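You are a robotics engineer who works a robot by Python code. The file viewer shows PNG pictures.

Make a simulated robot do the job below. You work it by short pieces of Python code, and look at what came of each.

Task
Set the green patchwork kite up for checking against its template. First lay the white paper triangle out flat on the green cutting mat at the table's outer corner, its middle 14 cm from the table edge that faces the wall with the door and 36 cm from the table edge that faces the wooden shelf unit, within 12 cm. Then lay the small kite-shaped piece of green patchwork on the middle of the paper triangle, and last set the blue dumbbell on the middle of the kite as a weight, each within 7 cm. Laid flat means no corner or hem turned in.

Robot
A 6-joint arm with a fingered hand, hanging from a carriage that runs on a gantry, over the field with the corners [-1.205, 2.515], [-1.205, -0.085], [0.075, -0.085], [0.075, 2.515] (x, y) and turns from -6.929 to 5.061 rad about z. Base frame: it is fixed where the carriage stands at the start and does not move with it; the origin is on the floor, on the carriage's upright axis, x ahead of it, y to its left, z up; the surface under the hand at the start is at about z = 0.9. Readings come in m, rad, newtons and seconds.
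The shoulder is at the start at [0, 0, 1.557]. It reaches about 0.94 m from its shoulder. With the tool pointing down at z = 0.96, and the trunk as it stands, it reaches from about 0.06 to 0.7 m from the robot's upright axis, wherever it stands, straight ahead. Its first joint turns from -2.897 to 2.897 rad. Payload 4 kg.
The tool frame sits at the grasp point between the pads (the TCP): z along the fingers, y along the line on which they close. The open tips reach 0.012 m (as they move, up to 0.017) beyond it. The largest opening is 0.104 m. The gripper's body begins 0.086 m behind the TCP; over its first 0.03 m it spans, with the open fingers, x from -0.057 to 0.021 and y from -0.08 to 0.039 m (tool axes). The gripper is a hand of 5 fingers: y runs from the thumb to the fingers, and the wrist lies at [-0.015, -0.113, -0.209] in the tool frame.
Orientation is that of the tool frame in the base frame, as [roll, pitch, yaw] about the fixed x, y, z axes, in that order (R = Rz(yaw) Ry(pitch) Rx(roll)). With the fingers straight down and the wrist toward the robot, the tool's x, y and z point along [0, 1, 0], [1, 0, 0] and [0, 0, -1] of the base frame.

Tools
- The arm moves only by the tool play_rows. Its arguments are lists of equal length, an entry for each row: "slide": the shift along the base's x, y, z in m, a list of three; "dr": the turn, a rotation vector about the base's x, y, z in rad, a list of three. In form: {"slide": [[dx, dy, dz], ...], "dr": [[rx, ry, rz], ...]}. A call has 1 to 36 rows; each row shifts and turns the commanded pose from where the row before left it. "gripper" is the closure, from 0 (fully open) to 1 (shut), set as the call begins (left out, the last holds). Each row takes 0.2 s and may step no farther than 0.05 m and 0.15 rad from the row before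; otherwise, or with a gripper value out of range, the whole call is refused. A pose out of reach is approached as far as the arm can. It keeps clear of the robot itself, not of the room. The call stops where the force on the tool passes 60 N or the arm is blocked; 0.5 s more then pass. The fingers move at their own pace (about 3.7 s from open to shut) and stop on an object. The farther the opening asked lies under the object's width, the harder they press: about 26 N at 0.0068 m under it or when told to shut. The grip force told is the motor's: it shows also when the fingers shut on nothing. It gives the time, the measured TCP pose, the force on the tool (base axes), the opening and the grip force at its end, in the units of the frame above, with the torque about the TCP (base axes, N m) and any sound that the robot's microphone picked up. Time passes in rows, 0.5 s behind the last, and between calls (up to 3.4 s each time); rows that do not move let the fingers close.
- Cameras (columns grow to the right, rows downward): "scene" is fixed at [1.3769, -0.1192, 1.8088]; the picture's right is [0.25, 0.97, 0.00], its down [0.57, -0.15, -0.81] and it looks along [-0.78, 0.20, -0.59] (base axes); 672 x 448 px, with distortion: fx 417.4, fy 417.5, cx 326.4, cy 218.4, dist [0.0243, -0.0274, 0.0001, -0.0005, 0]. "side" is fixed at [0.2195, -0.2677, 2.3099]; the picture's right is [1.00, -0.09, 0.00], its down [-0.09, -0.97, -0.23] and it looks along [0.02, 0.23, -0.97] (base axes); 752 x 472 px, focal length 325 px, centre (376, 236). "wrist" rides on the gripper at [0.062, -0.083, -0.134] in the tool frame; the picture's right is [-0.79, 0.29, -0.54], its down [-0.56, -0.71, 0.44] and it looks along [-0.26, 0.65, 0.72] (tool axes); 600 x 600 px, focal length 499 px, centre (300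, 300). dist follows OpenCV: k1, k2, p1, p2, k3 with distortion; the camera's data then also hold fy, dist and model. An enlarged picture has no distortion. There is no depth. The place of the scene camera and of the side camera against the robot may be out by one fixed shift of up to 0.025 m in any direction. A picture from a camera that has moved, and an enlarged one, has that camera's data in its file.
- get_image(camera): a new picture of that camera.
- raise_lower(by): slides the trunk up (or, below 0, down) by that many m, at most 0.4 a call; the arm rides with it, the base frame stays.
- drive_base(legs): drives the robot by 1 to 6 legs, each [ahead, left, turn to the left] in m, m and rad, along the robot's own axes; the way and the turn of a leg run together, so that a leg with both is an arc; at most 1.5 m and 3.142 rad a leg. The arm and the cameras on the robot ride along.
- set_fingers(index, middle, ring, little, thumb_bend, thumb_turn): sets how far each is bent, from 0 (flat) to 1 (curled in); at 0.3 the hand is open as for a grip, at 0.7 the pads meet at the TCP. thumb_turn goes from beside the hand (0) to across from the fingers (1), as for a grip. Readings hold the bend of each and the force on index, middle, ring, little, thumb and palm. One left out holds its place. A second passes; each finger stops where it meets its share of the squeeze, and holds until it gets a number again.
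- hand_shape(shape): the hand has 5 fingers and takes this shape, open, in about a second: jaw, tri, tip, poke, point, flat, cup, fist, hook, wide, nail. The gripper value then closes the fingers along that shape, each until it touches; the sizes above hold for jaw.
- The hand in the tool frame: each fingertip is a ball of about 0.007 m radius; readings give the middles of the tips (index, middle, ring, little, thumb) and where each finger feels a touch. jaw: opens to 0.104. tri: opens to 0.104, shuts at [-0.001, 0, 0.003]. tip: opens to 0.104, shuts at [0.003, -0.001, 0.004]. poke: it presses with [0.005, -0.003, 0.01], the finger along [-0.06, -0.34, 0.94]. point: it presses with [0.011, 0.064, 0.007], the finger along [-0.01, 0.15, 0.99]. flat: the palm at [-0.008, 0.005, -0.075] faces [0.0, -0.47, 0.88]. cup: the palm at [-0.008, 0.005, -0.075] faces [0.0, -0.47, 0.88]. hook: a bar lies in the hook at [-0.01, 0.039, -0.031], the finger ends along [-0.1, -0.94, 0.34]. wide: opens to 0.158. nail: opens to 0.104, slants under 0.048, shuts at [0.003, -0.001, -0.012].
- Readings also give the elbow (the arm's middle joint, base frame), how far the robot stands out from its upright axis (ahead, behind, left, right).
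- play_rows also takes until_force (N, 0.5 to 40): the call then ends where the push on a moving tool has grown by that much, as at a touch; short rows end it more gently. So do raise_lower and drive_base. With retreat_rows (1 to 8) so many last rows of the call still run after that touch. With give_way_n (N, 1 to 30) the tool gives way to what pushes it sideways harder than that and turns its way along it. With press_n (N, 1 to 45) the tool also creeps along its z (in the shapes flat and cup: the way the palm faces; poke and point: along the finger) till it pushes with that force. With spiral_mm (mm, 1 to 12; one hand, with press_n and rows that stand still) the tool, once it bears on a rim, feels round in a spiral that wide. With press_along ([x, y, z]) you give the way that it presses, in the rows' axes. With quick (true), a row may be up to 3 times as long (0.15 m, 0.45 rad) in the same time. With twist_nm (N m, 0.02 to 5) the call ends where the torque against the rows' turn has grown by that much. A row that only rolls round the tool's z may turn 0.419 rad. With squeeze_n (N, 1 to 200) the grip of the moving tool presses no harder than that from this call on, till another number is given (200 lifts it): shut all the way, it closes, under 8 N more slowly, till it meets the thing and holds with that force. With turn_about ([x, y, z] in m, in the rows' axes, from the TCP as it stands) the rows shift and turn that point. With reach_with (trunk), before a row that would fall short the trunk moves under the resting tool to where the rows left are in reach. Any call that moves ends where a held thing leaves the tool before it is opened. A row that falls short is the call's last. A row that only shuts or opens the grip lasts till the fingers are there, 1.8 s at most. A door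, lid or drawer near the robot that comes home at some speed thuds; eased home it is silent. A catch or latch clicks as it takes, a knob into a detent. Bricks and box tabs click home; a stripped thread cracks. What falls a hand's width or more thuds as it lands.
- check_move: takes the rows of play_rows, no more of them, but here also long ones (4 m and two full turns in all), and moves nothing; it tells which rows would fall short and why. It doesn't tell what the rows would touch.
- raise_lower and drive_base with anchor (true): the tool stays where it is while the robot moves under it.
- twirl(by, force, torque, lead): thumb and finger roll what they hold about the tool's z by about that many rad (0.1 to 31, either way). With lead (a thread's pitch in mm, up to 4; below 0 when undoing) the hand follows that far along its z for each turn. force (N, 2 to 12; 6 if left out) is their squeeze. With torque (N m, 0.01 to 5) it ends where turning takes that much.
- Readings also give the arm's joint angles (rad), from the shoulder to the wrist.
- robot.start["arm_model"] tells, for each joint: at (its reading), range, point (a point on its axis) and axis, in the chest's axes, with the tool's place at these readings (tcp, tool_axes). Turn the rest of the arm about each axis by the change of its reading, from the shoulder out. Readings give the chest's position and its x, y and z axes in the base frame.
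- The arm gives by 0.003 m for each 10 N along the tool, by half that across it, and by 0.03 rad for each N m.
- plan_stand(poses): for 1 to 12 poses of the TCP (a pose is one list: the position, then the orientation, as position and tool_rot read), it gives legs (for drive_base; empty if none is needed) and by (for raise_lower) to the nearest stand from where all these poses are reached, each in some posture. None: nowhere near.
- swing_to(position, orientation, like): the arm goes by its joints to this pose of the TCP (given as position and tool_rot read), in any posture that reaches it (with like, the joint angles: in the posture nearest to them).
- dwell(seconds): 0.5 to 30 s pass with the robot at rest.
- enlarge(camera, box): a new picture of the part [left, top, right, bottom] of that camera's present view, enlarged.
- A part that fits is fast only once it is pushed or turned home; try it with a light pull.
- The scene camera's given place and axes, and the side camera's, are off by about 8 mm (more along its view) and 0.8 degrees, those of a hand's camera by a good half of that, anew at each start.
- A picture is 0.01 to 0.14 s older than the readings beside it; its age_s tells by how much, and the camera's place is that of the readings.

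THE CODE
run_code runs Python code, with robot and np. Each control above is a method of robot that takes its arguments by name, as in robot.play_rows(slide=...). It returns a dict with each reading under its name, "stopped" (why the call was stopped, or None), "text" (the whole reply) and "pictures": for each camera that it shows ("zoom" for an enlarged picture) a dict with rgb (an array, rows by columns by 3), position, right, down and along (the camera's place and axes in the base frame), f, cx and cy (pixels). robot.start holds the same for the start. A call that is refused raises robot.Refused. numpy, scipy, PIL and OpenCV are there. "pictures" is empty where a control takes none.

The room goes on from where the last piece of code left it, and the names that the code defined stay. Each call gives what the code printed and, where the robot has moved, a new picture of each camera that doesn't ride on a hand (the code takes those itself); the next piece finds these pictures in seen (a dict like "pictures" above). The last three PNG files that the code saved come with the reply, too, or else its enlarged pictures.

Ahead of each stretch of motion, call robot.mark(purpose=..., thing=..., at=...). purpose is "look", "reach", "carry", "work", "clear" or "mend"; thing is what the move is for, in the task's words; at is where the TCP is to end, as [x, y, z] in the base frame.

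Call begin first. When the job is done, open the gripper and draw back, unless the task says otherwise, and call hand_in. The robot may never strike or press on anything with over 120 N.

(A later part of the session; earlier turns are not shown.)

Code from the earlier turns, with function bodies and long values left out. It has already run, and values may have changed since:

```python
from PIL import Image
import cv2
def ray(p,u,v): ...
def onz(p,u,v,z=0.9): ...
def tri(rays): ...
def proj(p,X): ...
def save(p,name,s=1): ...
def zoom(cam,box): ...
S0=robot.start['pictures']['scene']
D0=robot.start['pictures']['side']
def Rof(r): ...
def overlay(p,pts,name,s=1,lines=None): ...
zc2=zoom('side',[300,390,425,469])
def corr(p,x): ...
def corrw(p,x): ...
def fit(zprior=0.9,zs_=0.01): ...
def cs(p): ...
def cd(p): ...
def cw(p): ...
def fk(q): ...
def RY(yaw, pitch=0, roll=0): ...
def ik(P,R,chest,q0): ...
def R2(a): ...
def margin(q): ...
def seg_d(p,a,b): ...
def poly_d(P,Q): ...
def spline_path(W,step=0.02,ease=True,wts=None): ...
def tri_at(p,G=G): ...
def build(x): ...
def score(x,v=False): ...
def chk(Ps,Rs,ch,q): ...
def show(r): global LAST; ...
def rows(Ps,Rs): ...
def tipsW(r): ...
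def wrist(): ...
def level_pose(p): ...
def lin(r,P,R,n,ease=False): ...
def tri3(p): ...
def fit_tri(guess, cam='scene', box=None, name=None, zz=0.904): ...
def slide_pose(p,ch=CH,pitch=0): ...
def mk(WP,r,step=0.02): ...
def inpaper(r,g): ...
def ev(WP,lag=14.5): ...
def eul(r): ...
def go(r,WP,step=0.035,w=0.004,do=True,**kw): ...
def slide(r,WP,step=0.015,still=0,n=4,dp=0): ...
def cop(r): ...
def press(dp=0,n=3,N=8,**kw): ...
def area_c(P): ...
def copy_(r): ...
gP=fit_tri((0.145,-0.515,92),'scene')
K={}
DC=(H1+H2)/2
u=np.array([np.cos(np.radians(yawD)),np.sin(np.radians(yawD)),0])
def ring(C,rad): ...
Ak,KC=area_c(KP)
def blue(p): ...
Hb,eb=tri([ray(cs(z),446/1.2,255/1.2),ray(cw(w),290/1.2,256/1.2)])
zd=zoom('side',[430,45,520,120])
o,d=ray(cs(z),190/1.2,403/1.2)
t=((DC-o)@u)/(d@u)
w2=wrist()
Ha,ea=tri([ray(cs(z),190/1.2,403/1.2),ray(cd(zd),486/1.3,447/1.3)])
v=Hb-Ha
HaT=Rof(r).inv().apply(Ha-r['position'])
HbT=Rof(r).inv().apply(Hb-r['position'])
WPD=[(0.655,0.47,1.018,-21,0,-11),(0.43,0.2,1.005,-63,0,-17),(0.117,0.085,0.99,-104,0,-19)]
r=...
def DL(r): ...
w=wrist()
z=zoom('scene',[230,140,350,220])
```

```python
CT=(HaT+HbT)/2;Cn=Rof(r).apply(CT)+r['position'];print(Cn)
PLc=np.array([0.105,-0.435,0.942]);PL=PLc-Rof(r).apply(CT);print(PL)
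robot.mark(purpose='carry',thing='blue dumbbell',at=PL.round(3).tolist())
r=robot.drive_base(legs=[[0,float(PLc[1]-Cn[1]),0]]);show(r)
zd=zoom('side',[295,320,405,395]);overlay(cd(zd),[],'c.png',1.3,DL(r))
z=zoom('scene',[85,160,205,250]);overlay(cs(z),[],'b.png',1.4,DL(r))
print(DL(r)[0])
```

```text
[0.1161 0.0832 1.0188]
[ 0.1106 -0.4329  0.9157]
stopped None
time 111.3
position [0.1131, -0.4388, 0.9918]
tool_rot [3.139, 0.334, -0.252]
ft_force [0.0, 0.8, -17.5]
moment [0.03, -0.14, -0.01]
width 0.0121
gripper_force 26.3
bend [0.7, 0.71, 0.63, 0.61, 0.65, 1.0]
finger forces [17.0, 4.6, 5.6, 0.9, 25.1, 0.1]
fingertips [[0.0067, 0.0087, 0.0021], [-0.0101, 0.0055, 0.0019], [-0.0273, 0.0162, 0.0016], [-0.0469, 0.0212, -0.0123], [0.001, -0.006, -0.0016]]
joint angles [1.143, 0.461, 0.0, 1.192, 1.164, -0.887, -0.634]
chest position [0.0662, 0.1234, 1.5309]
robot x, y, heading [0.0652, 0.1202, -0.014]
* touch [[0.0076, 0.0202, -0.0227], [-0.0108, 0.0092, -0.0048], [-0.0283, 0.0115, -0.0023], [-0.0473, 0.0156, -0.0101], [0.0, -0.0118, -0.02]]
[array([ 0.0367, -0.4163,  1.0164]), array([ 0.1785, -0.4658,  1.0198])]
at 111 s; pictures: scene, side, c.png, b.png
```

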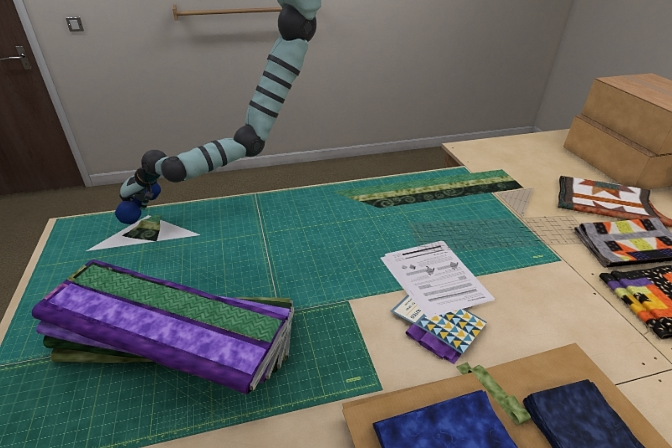

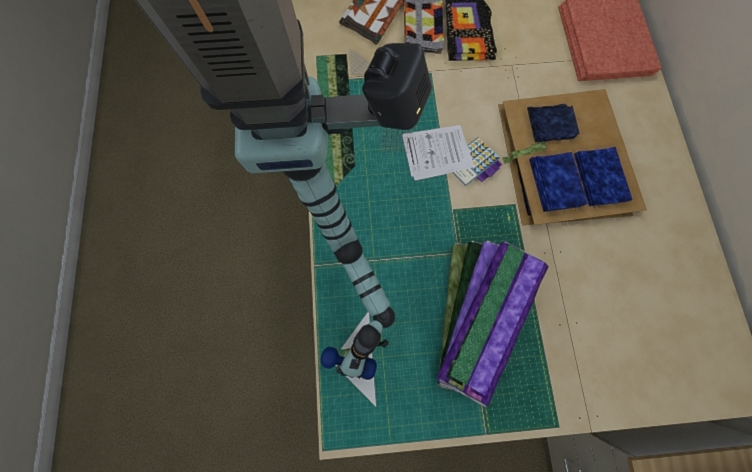

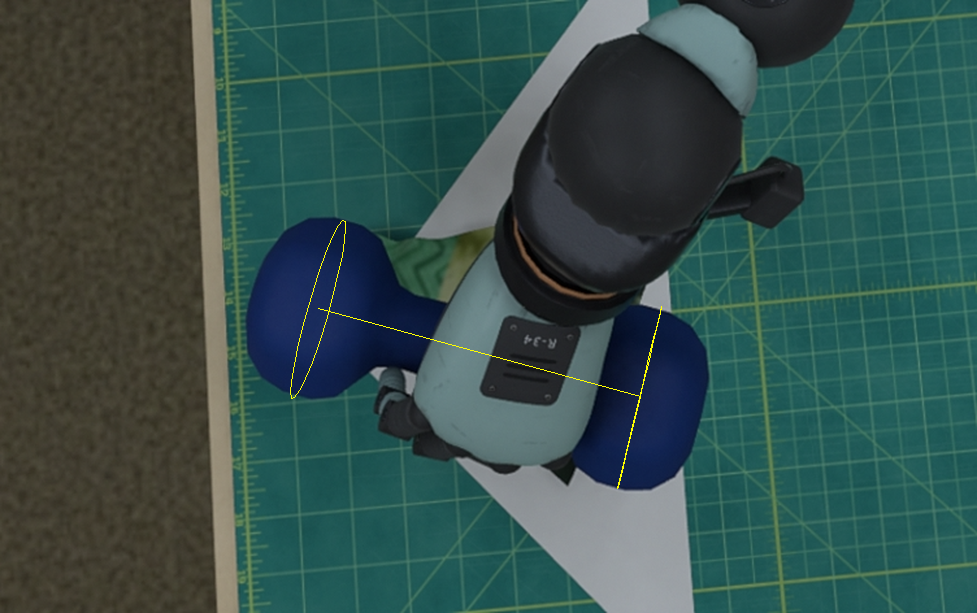

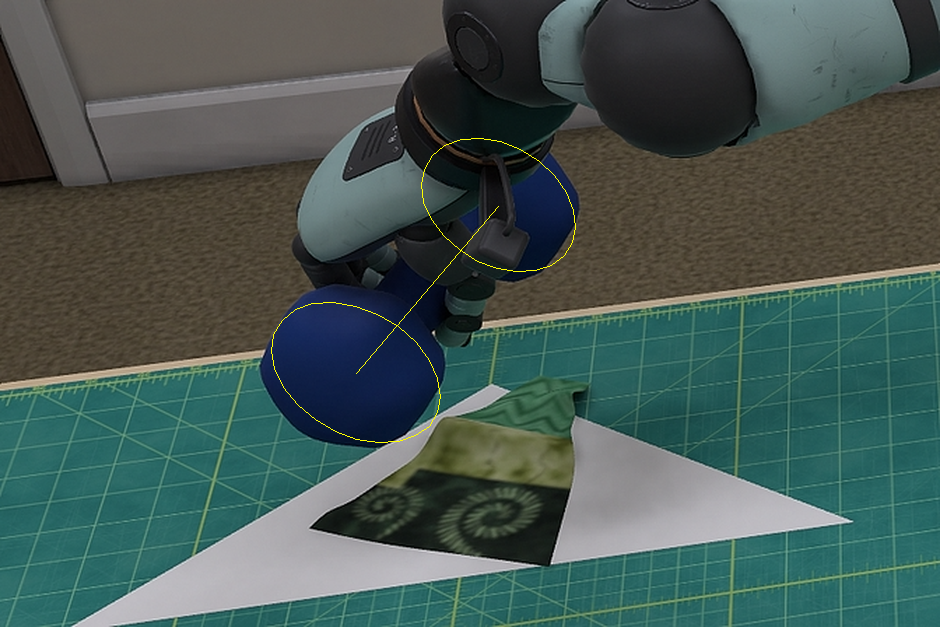

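```python
PL=PLc-Rof(r).apply(CT);e=eul(r)
r=go(r,[(PL[0],PL[1],0.928,*e)],step=0.015)
r=robot.play_rows(slide=[[0,0,-0.002]]*11,dr=[[0,0,0]]*11,until_force=13);show(r);print(tipsW(r),DL(r)[0])
z=zoom('scene',[95,185,191,249]);save(z,'b.png',1.5)
w=wrist();save(w,'a.png',1.5)
```

```text
7 rows; zmin 0.928 every row is in reach
fingertips at the last pose, as now bent (base frame): [[0.113, -0.445, 0.925], [0.099, -0.439, 0.931], [0.082, -0.444, 0.937], [0.066, -0.445, 0.956], [0.113, -0.43, 0.93]]
stopped None
time 113.7
position [0.1111, -0.4339, 0.9297]
tool_rot [3.137, 0.334, -0.252]
ft_force [0.1, -0.7, -17.6]
moment [0.01, -0.09, 0.0]
width 0.0121
gripper_force 26.0
bend [0.7, 0.71, 0.63, 0.61, 0.65, 1.0]
finger forces [17.0, 4.5, 5.6, 0.9, 25.1, 0.1]
fingertips [[0.0067, 0.0087, 0.0021], [-0.0101, 0.0055, 0.0019], [-0.0273, 0.0162, 0.0016], [-0.0469, 0.0212, -0.0123], [0.001, -0.006, -0.0016]]
joint angles [1.159, 0.424, 0.0, 1.03, 0.955, -0.787, -0.374]
chest position [0.0655, 0.1247, 1.5306]
robot x, y, heading [0.0652, 0.1197, -0.014]
* touch [[0.0081, 0.0198, -0.0213], [-0.011, 0.0097, -0.0048], [-0.0283, 0.0119, -0.002], [-0.0467, 0.0159, -0.0106], [0.0001, -0.0124, -0.0207]]
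* joints allow a turn about the tool's z of [0.349, -1.571]
stopped stopped in row 11: the force on the tool changed by as much as was asked; the commanded pose now lies on the row's line, as far along as the tool got
time 116.6
position [0.1107, -0.4343, 0.9154]
tool_rot [3.136, 0.339, -0.25]
ft_force [1.1, -0.8, -13.4]
moment [0.11, 0.04, 0.04]
width 0.0122
gripper_force 25.8
bend [0.7, 0.71, 0.64, 0.6, 0.65, 1.0]
finger forces [18.9, 4.0, 4.7, 1.5, 25.2, 0.0]
fingertips [[0.0067, 0.0087, 0.0021], [-0.0101, 0.0055, 0.0019], [-0.0271, 0.0148, 0.0006], [-0.0469, 0.0212, -0.0123], [0.0009, -0.005, -0.0006]]
joint angles [1.162, 0.436, 0.0, 0.96, 0.911, -0.752, -0.318]
chest position [0.0656, 0.1245, 1.5305]
robot x, y, heading [0.0652, 0.1197, -0.014]
* touch [[0.0078, 0.0205, -0.0225], [-0.0105, 0.0103, -0.006], [-0.0285, 0.0119, -0.0029], [-0.0463, 0.0159, -0.0116], [0.0001, -0.0115, -0.0214]]
* joints allow a turn about the tool's z of [0.349, -1.571]
* stopped in row 11 the force on the tool changed by as much as was asked; the commanded pose now lies on the row's line, as far along as the tool got
[[ 0.114  -0.4441  0.9112]
 [ 0.0995 -0.4371  0.917 ]
 [ 0.0821 -0.4423  0.9239]
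 [ 0.0666 -0.4449  0.9427]
 [ 0.1129 -0.4297  0.9156]] [array([ 0.0343, -0.412 ,  0.9404]), array([ 0.1763, -0.4611,  0.9431])]
at 117 s; pictures: scene, side, b.png, a.png
```

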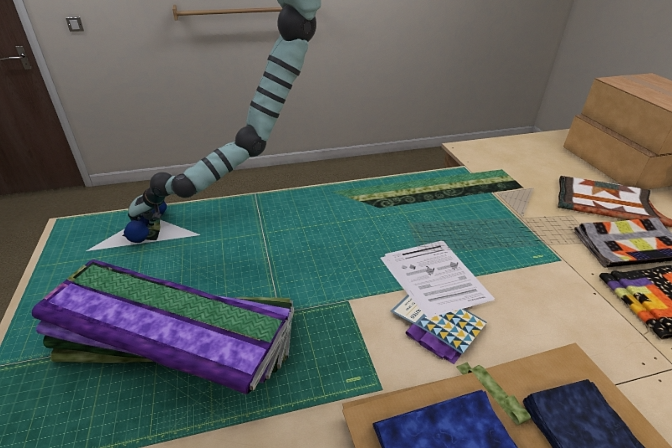

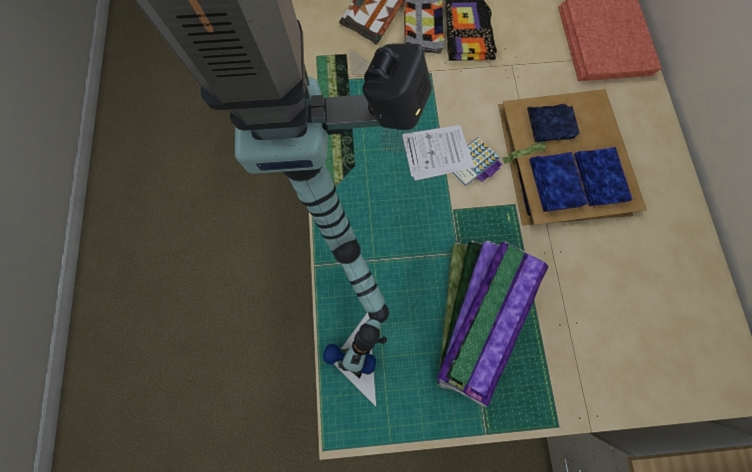

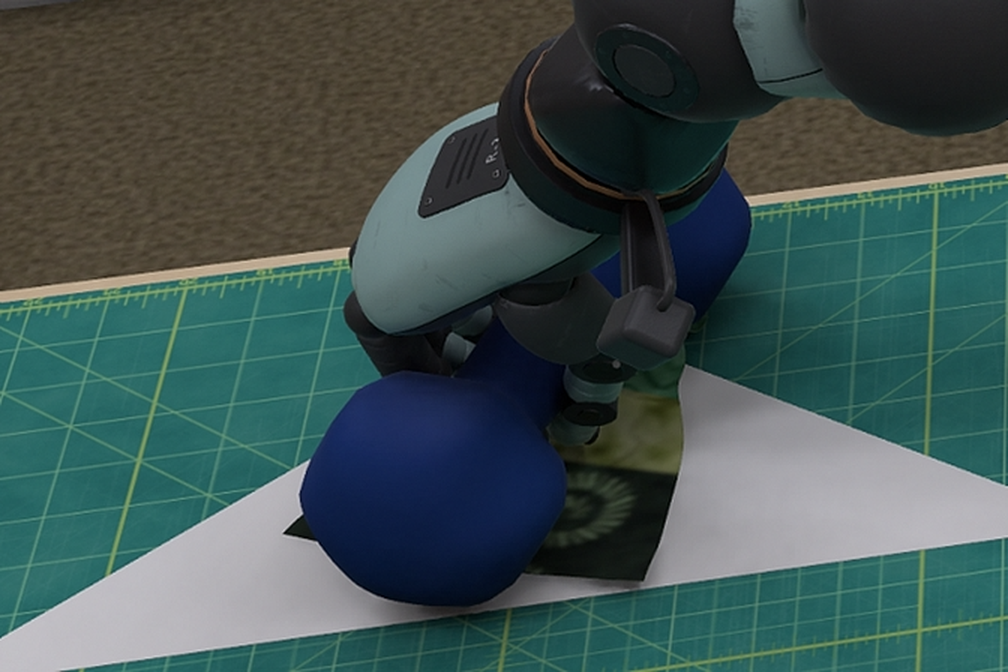

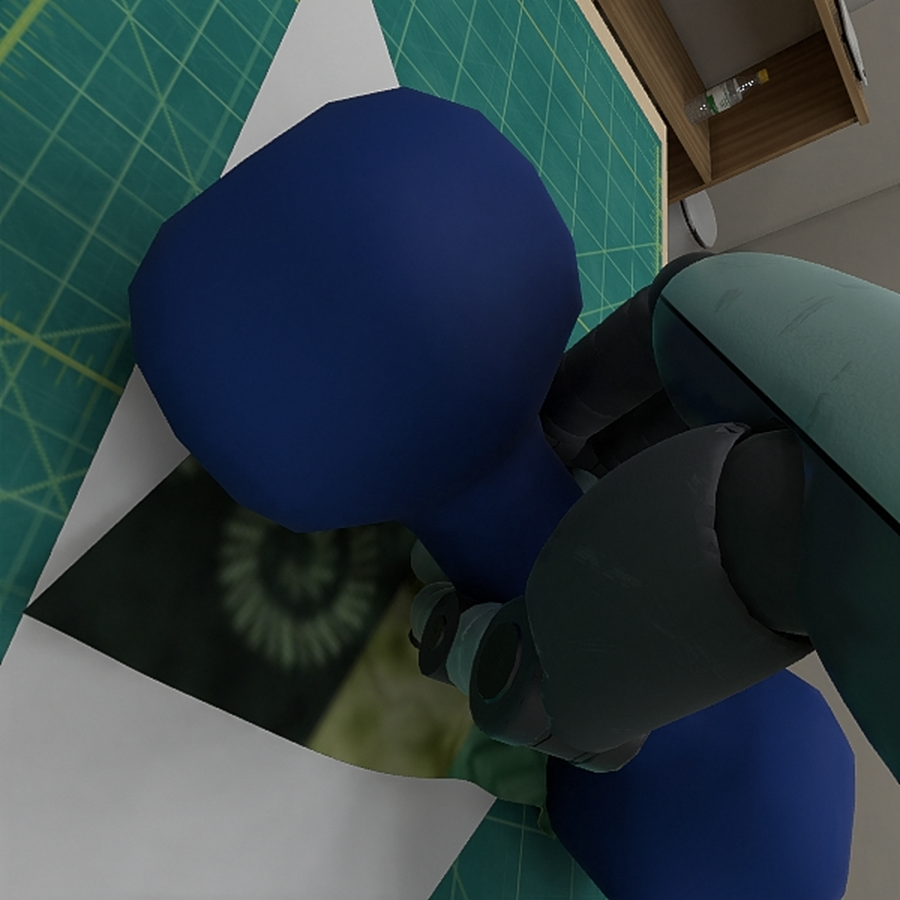

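```python
robot.mark(purpose='clear',thing='blue dumbbell',at=[0.14,-0.40,1.08])
r=robot.play_rows(slide=[[0,0,0]]*3+[[0,0,0.0012]]*4+[[0,0,0]]*3,dr=[[0,0,0]]*10,gripper=0.2);show(r);print(tipsW(r))
z=zoom('scene',[95,185,191,249]);save(z,'b.png',1.5)
w=wrist();save(w,'a.png',1.5)
zd=zoom('side',[305,325,395,390]);save(zd,'c.png',1.3)
```

```text
stopped None
time 121.1
position [0.1105, -0.4363, 0.9185]
tool_rot [3.131, 0.337, -0.255]
ft_force [0.1, -0.4, 0.6]
moment [0.02, -0.02, 0.02]
width 0.0821
gripper_force 0.2
bend [0.38, 0.38, 0.38, 0.38, 0.39, 0.99]
finger forces [0.0, 0.0, 0.1, 0.0, 0.0, 0.0]
fingertips [[0.0103, 0.0484, 0.0033], [-0.0099, 0.0486, 0.004], [-0.03, 0.0481, -0.0002], [-0.0527, 0.0478, -0.015], [0.0004, -0.0496, 0.0028]]
joint angles [1.159, 0.431, 0.0, 0.981, 0.923, -0.759, -0.328]
chest position [0.0659, 0.1237, 1.5301]
robot x, y, heading [0.0652, 0.1197, -0.014]
* mean force [-0.08, 0.34, -0.04]
* joints allow a turn about the tool's z of [0.349, -1.571]
[[ 0.1068 -0.4854  0.9125]
 [ 0.0881 -0.4807  0.9185]
 [ 0.0712 -0.4758  0.9291]
 [ 0.0553 -0.4711  0.9506]
 [ 0.1223 -0.3882  0.9152]]
at 121 s; pictures: scene, side, b.png, a.png, c.png
```

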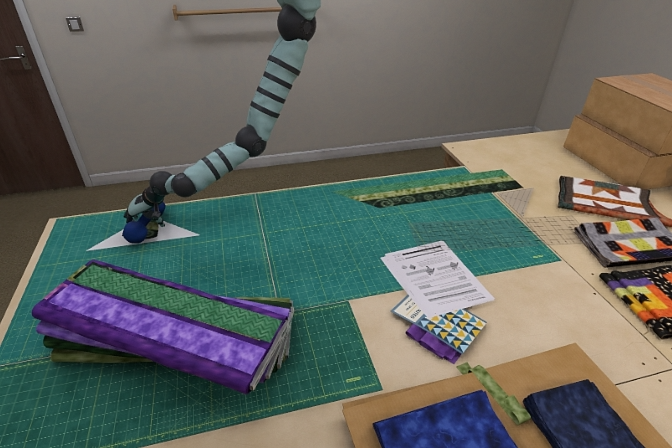

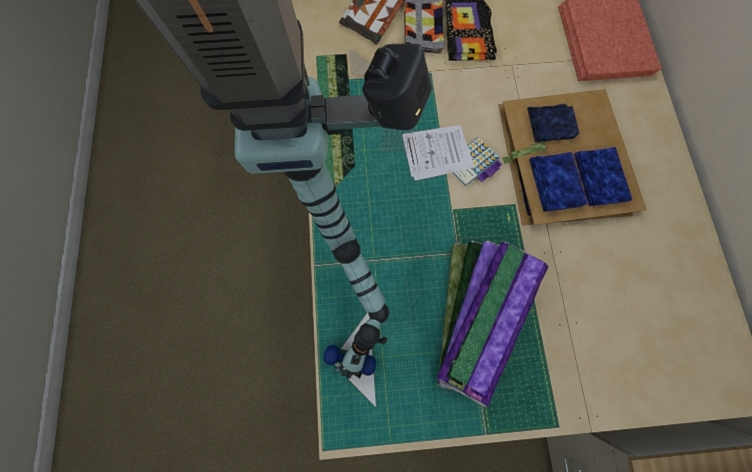

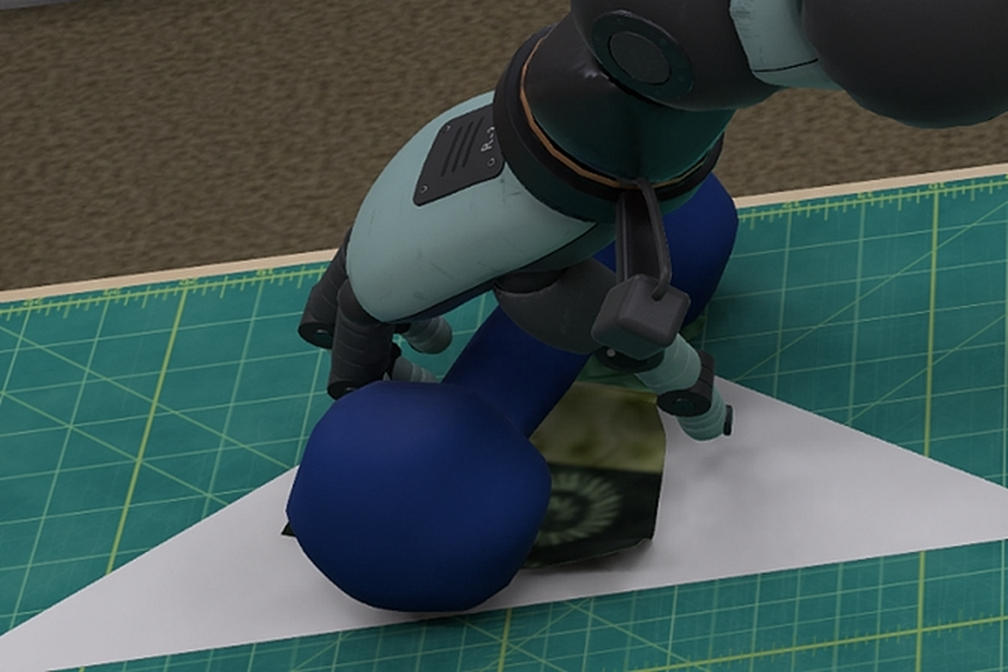

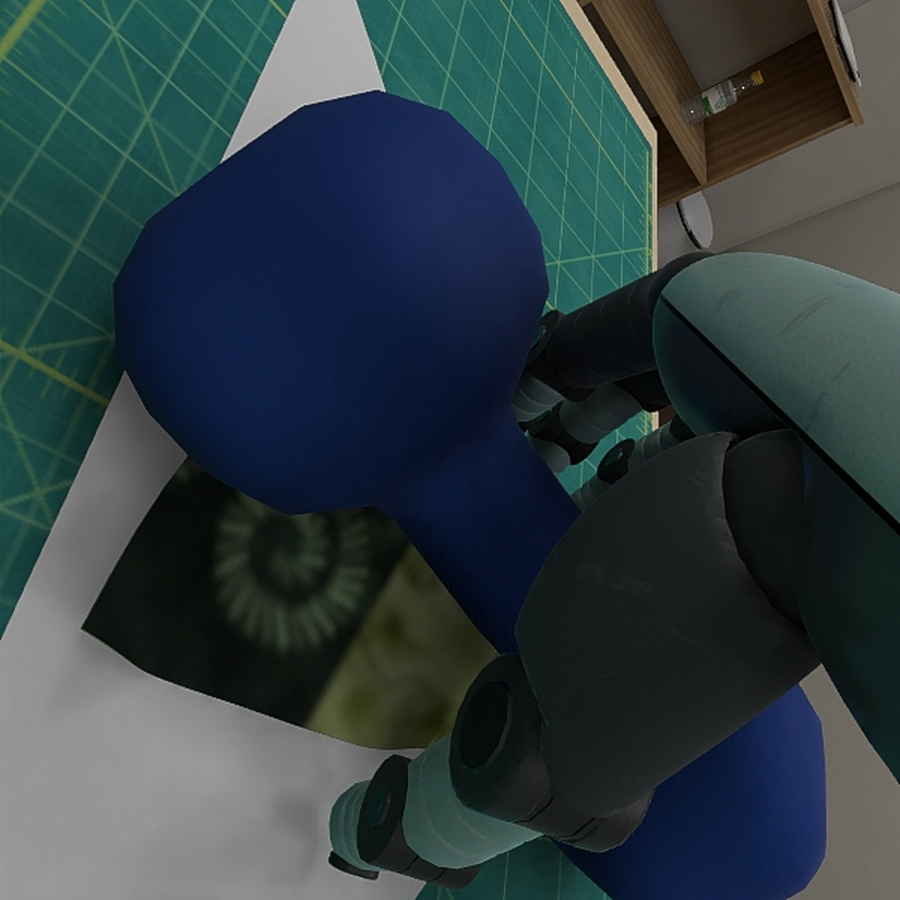

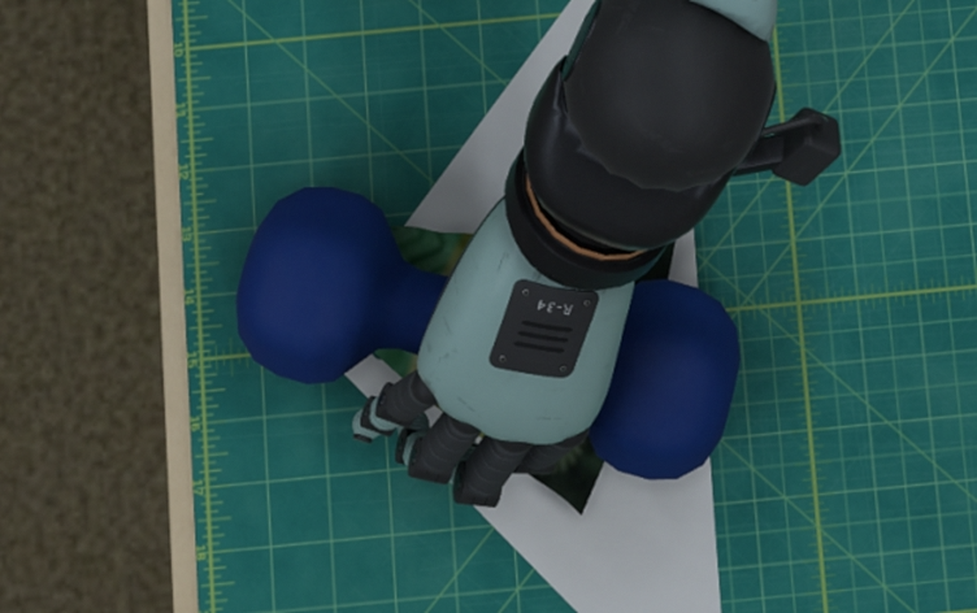

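```python
e=eul(r)
robot.mark(purpose='clear',thing='blue dumbbell',at=[0.17,-0.33,1.07])
WPc=[(0.114,-0.437,0.965,e[0]+1,0,-18),(0.122,-0.428,1.025,-98,0,-12),(0.17,-0.33,1.07,-78,0,0)]
_=go(r,WPc,step=0.022,w=0.002,do=False)
r=go(r,WPc,step=0.022,w=0.002)
z=zoom('scene',[105,190,189,246]);save(z,'b.png',1.5)
w=wrist();save(w,'a.png',1.5)
zd=zoom('side',[295,300,415,415]);save(zd,'c.png',1.5)
```

```text
13 rows; zmin 0.9185 every row is in reach
fingertips at the last pose, as now bent (base frame): [[0.19, -0.374, 1.067], [0.171, -0.379, 1.066], [0.151, -0.382, 1.07], [0.128, -0.387, 1.085], [0.16, -0.28, 1.068]]
[[   0.1105   -0.4363    0.9185 -104.4097   -0.5728  -19.3097]
 [   0.111    -0.4365    0.9254 -104.3389   -0.4673  -19.2147]
 [   0.1121   -0.4368    0.9402 -104.1372   -0.2556  -18.9475]
 [   0.1137   -0.437     0.9617 -103.5479   -0.024   -18.1791]
 [   0.1155   -0.4365    0.9835 -102.3631    0.0718  -16.6699]
 [   0.1179   -0.4342    1.0046 -100.5732    0.0606  -14.5771]
 [   0.1215   -0.4288    1.0232  -98.2715    0.0058  -12.2478]
 [   0.1267   -0.4194    1.0379  -95.5488   -0.0371   -9.9851]
 [   0.1335   -0.4062    1.0488  -92.4793   -0.0572   -7.848 ]
 [   0.1415   -0.39      1.0567  -89.1321   -0.0591   -5.8115]
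 [   0.1504   -0.3715    1.0624  -85.5761   -0.0474   -3.8508]
 [   0.1599   -0.3514    1.0665  -81.8803   -0.0264   -1.9407]
 [   0.1667   -0.3369    1.0689  -79.2468   -0.0087   -0.6205]
 [   0.17     -0.33      1.07    -78.        0.        0.    ]]
[0.55 0.53 0.49 0.43 0.39 0.36 0.34 0.33 0.32 0.33 0.36 0.48 0.55 0.55]
13 rows; zmin 0.9185 every row is in reach
fingertips at the last pose, as now bent (base frame): [[0.19, -0.374, 1.067], [0.171, -0.379, 1.066], [0.151, -0.382, 1.07], [0.128, -0.387, 1.085], [0.16, -0.28, 1.068]]
stopped None
time 124.3
position [0.1709, -0.3282, 1.0714]
tool_rot [-3.133, 0.006, 0.209]
ft_force [0.1, -0.2, -0.4]
moment [0.01, 0.0, -0.01]
width 0.0821
gripper_force 0.0
bend [0.38, 0.38, 0.38, 0.38, 0.39, 0.99]
finger forces [0.0, 0.0, 0.0, 0.0, 0.0, 0.0]
fingertips [[0.0103, 0.0484, 0.0033], [-0.0099, 0.0486, 0.004], [-0.03, 0.0481, -0.0002], [-0.0527, 0.0478, -0.015], [0.0002, -0.0491, 0.0034]]
joint angles [1.216, 0.079, 0.0, 2.028, 0.716, -1.442, -0.606]
chest position [0.0659, 0.1238, 1.5306]
robot x, y, heading [0.0652, 0.1197, -0.014]
* joints allow a turn about the tool's z of [0.0, 0.0]
at 124 s; pictures: scene, side, b.png, a.png, c.png
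```

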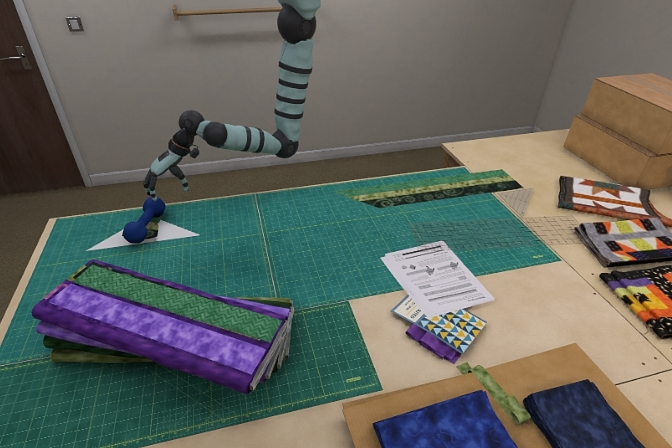

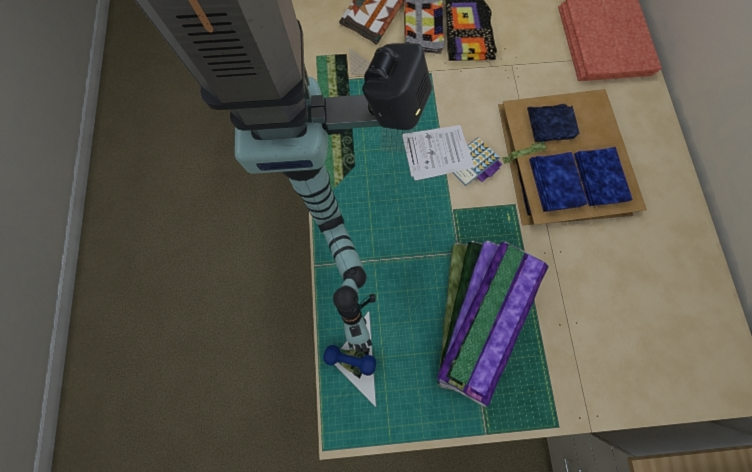

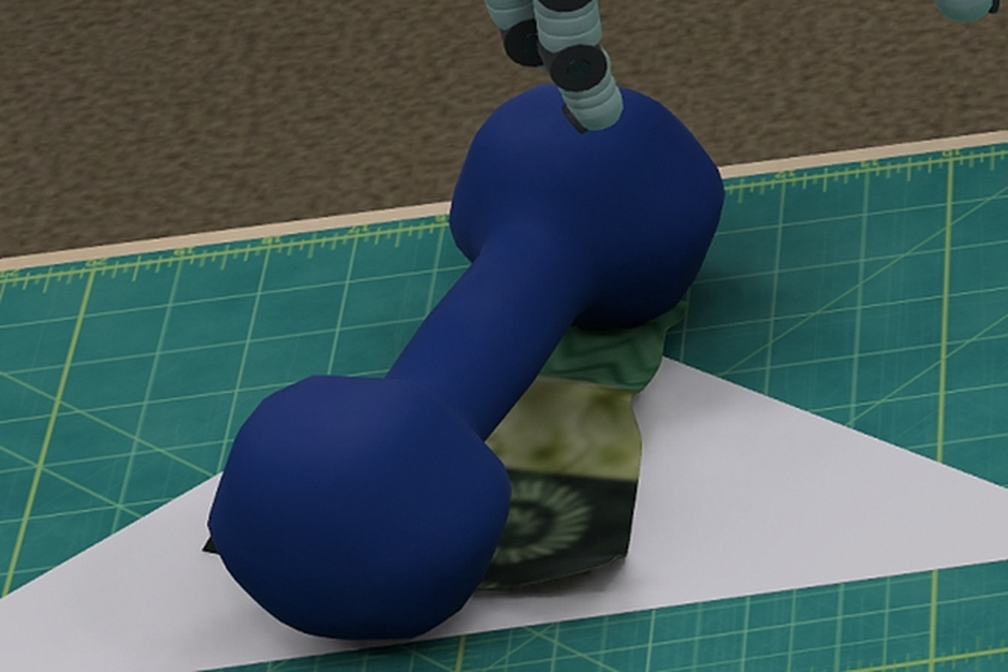

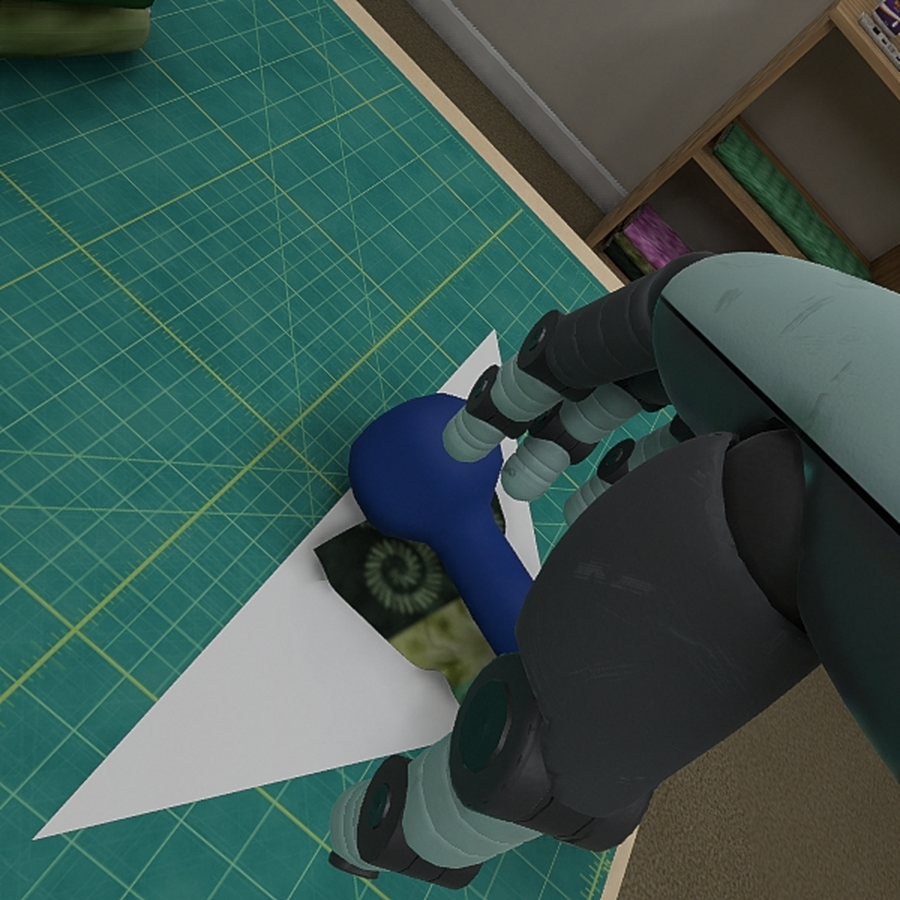

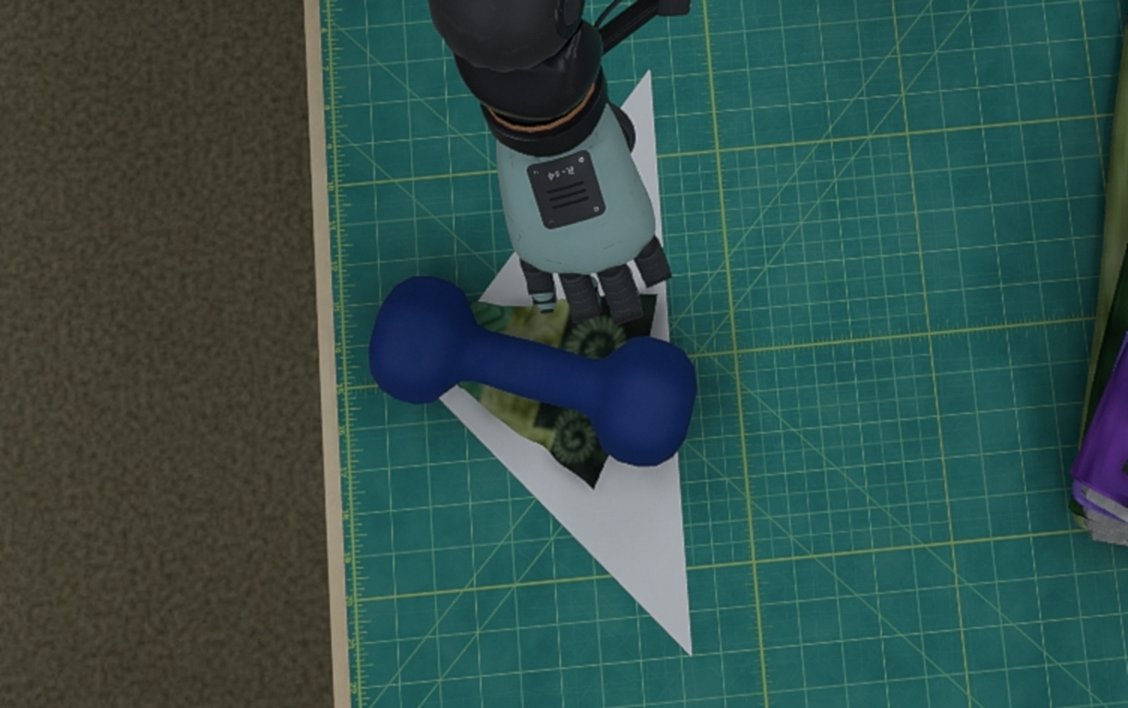

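```python
za=zoom('scene',[138,212,180,244]);save(za,'a.png',1.5)
zb=zoom('wrist',[180,325,330,475]);save(zb,'b.png',1.5)
zc=zoom('side',[340,338,390,382]);save(zc,'c.png',1.3)
c,e1=tri([ray(cs(z),626/1.5,556/1.5),ray(cw(w),313/1.5,550/1.5),ray(cd(zd),657/1.5,294/1.5)])
d,e2=tri([ray(cs(z),637/1.5,479/1.5),ray(cw(w),388/1.5,640/1.5)])
m,e3=tri([ray(cs(z),202/1.5,550/1.5),ray(cd(zd),594/1.5,490/1.5)])
print(c,e1,d,e2,m,e3,np.linalg.norm(c-d),np.linalg.norm(c-m),'was',np.linalg.norm(K['hem+']-K['dy+']),np.linalg.norm(K['hem+']-K['hem-']))
h1,_=tri([ray(cs(z),586/1.5,206/1.5),ray(cd(zd),423/1.5,340/1.5)]);h2,_=tri([ray(cs(z),359/1.5,507/1.5),ray(cd(zd),643/1.5,401/1.5)]);print(h1,h2,(h1+h2)/2,KC)
gP=fit_tri(gP,'scene');print(tri_at(gP))
```

```text
[ 0.189  -0.4021  0.9216] [0.002, 0.0019, 0.0027] [ 0.1372 -0.402   0.9101] [0.0014, 0.0014] [ 0.1369 -0.522   0.9072] [0.0001, 0.0001] 0.053059264950212404 0.13155652138018462 was 0.059543715908812224 0.1284976237533356
[ 0.0375 -0.4172  0.9423] [ 0.1742 -0.4667  0.9409] [ 0.1058 -0.442   0.9416] [ 0.1142 -0.4413]
scene pose [ 0.1434 -0.5107 90.2085] centroid [ 0.1352 -0.4454] med res 0.0005641201248201939
[[ 0.1873 -0.6263]
 [ 0.0274 -0.4459]
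 [ 0.1908 -0.2639]]
at 124 s; pictures: a.png, b.png, c.png
```

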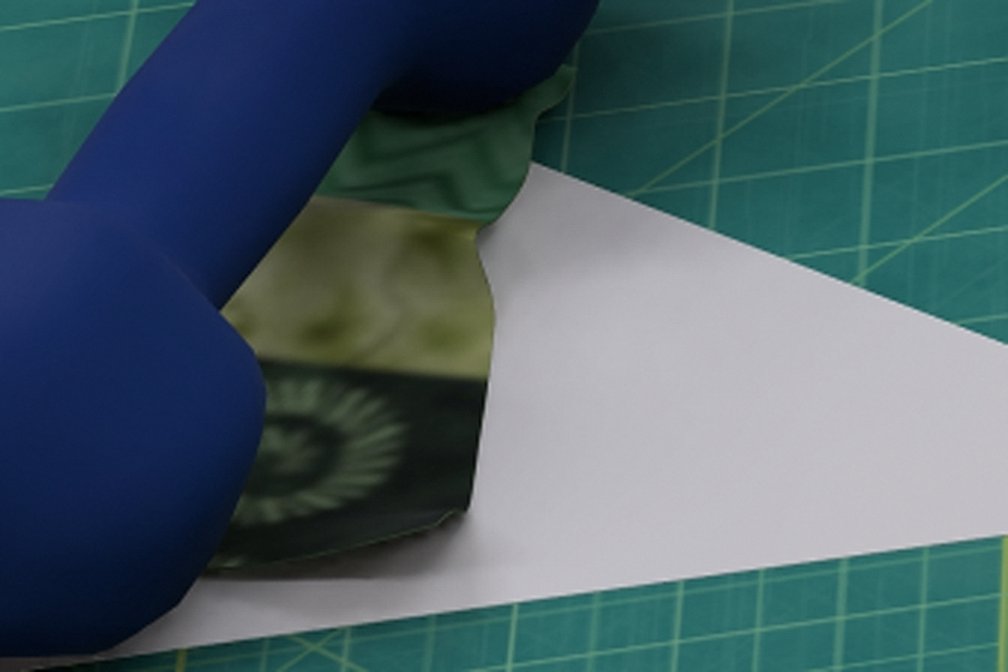

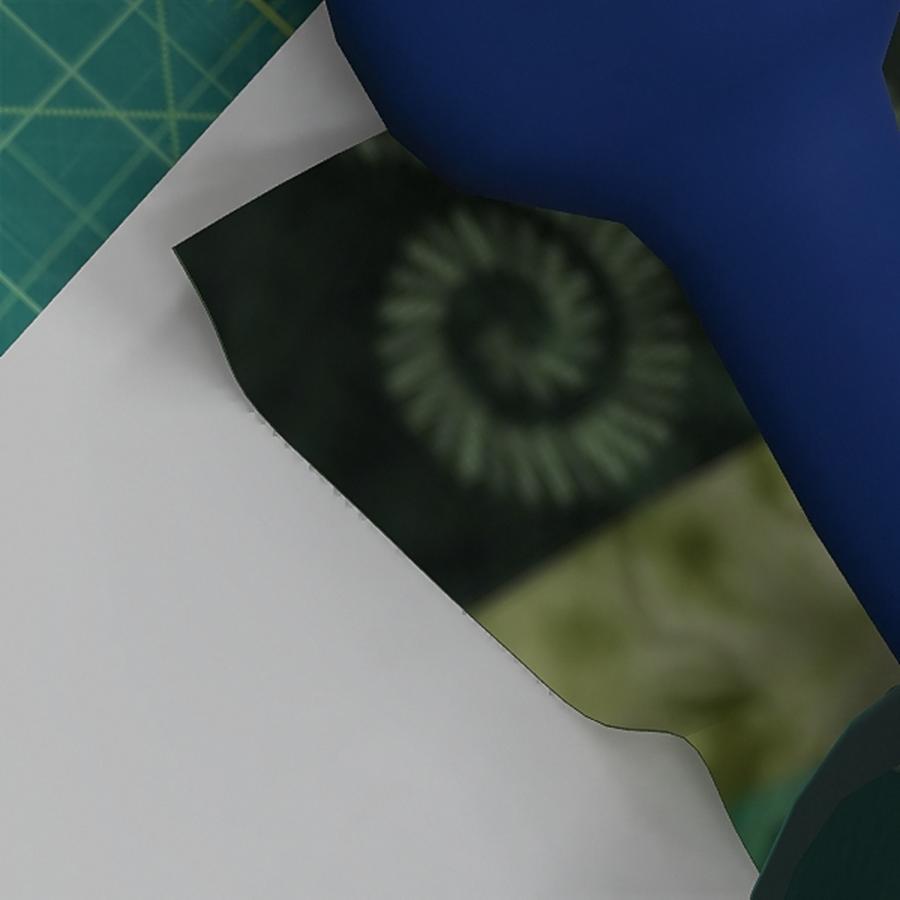

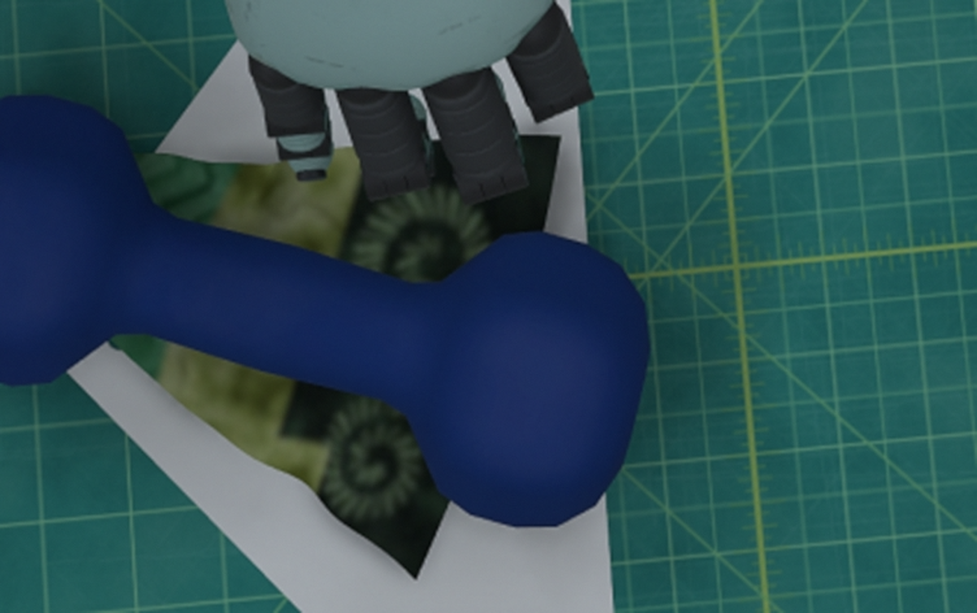

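```python
for cam,P0,n in(('scene',S0,'a.png'),('side',D0,'b.png')):
    p=robot.get_image(camera=cam)['pictures'][cam]
    d=np.abs(cv2.GaussianBlur(p['rgb'],(3,3),0).astype(int)-cv2.GaussianBlur(P0['rgb'],(3,3),0)).max(2)
    im=p['rgb'].copy();im[d>25]=(255,0,0);Image.fromarray(im).resize((im.shape[1]*3//2,im.shape[0]*3//2)).save(n)
cor=onz(cd(zc2),120,417,0.901);pc=tri_at(gP).mean(0)
print('paper from edges',pc-cor[:2],'kite-paper',np.linalg.norm(KC-pc),'dumbbell-kite',np.linalg.norm((h1+h2)[:2]/2-KC))
```

```text
paper from edges [0.1724 0.3458] kite-paper 0.021349153431162095 dumbbell-kite 0.00841113414070933
at 124 s; pictures: a.png, b.png
```

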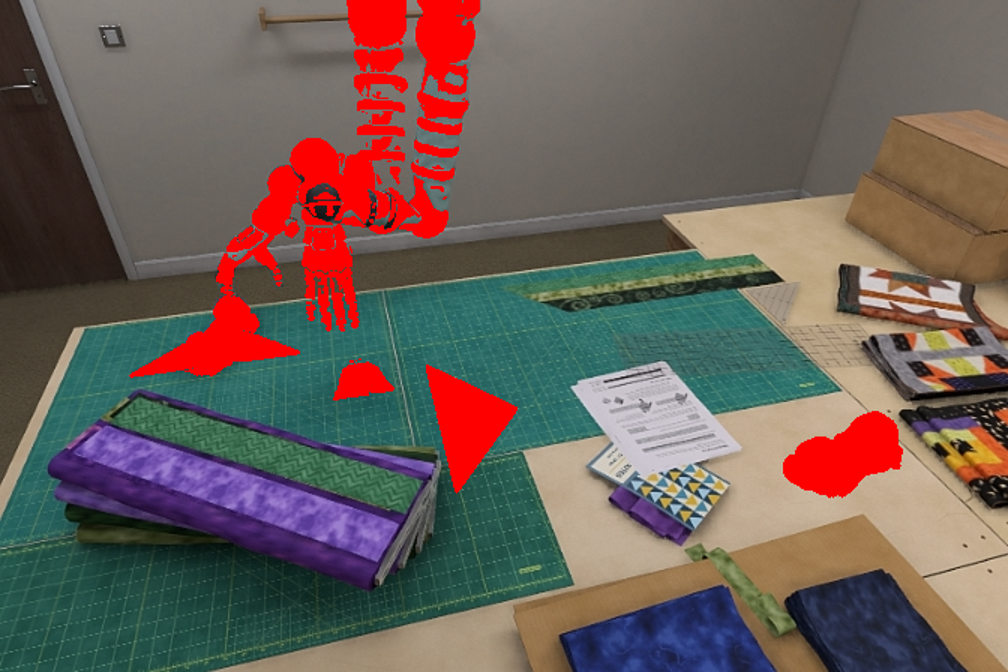

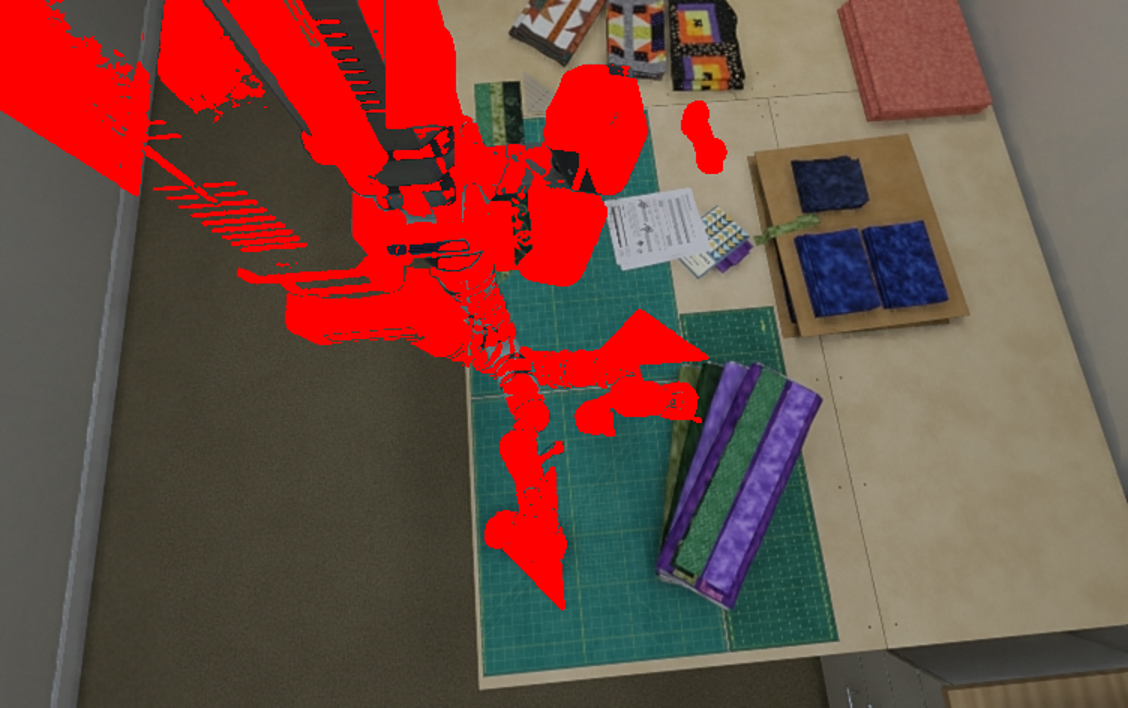

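Request:
hand_in()

```text
Handed in.
```

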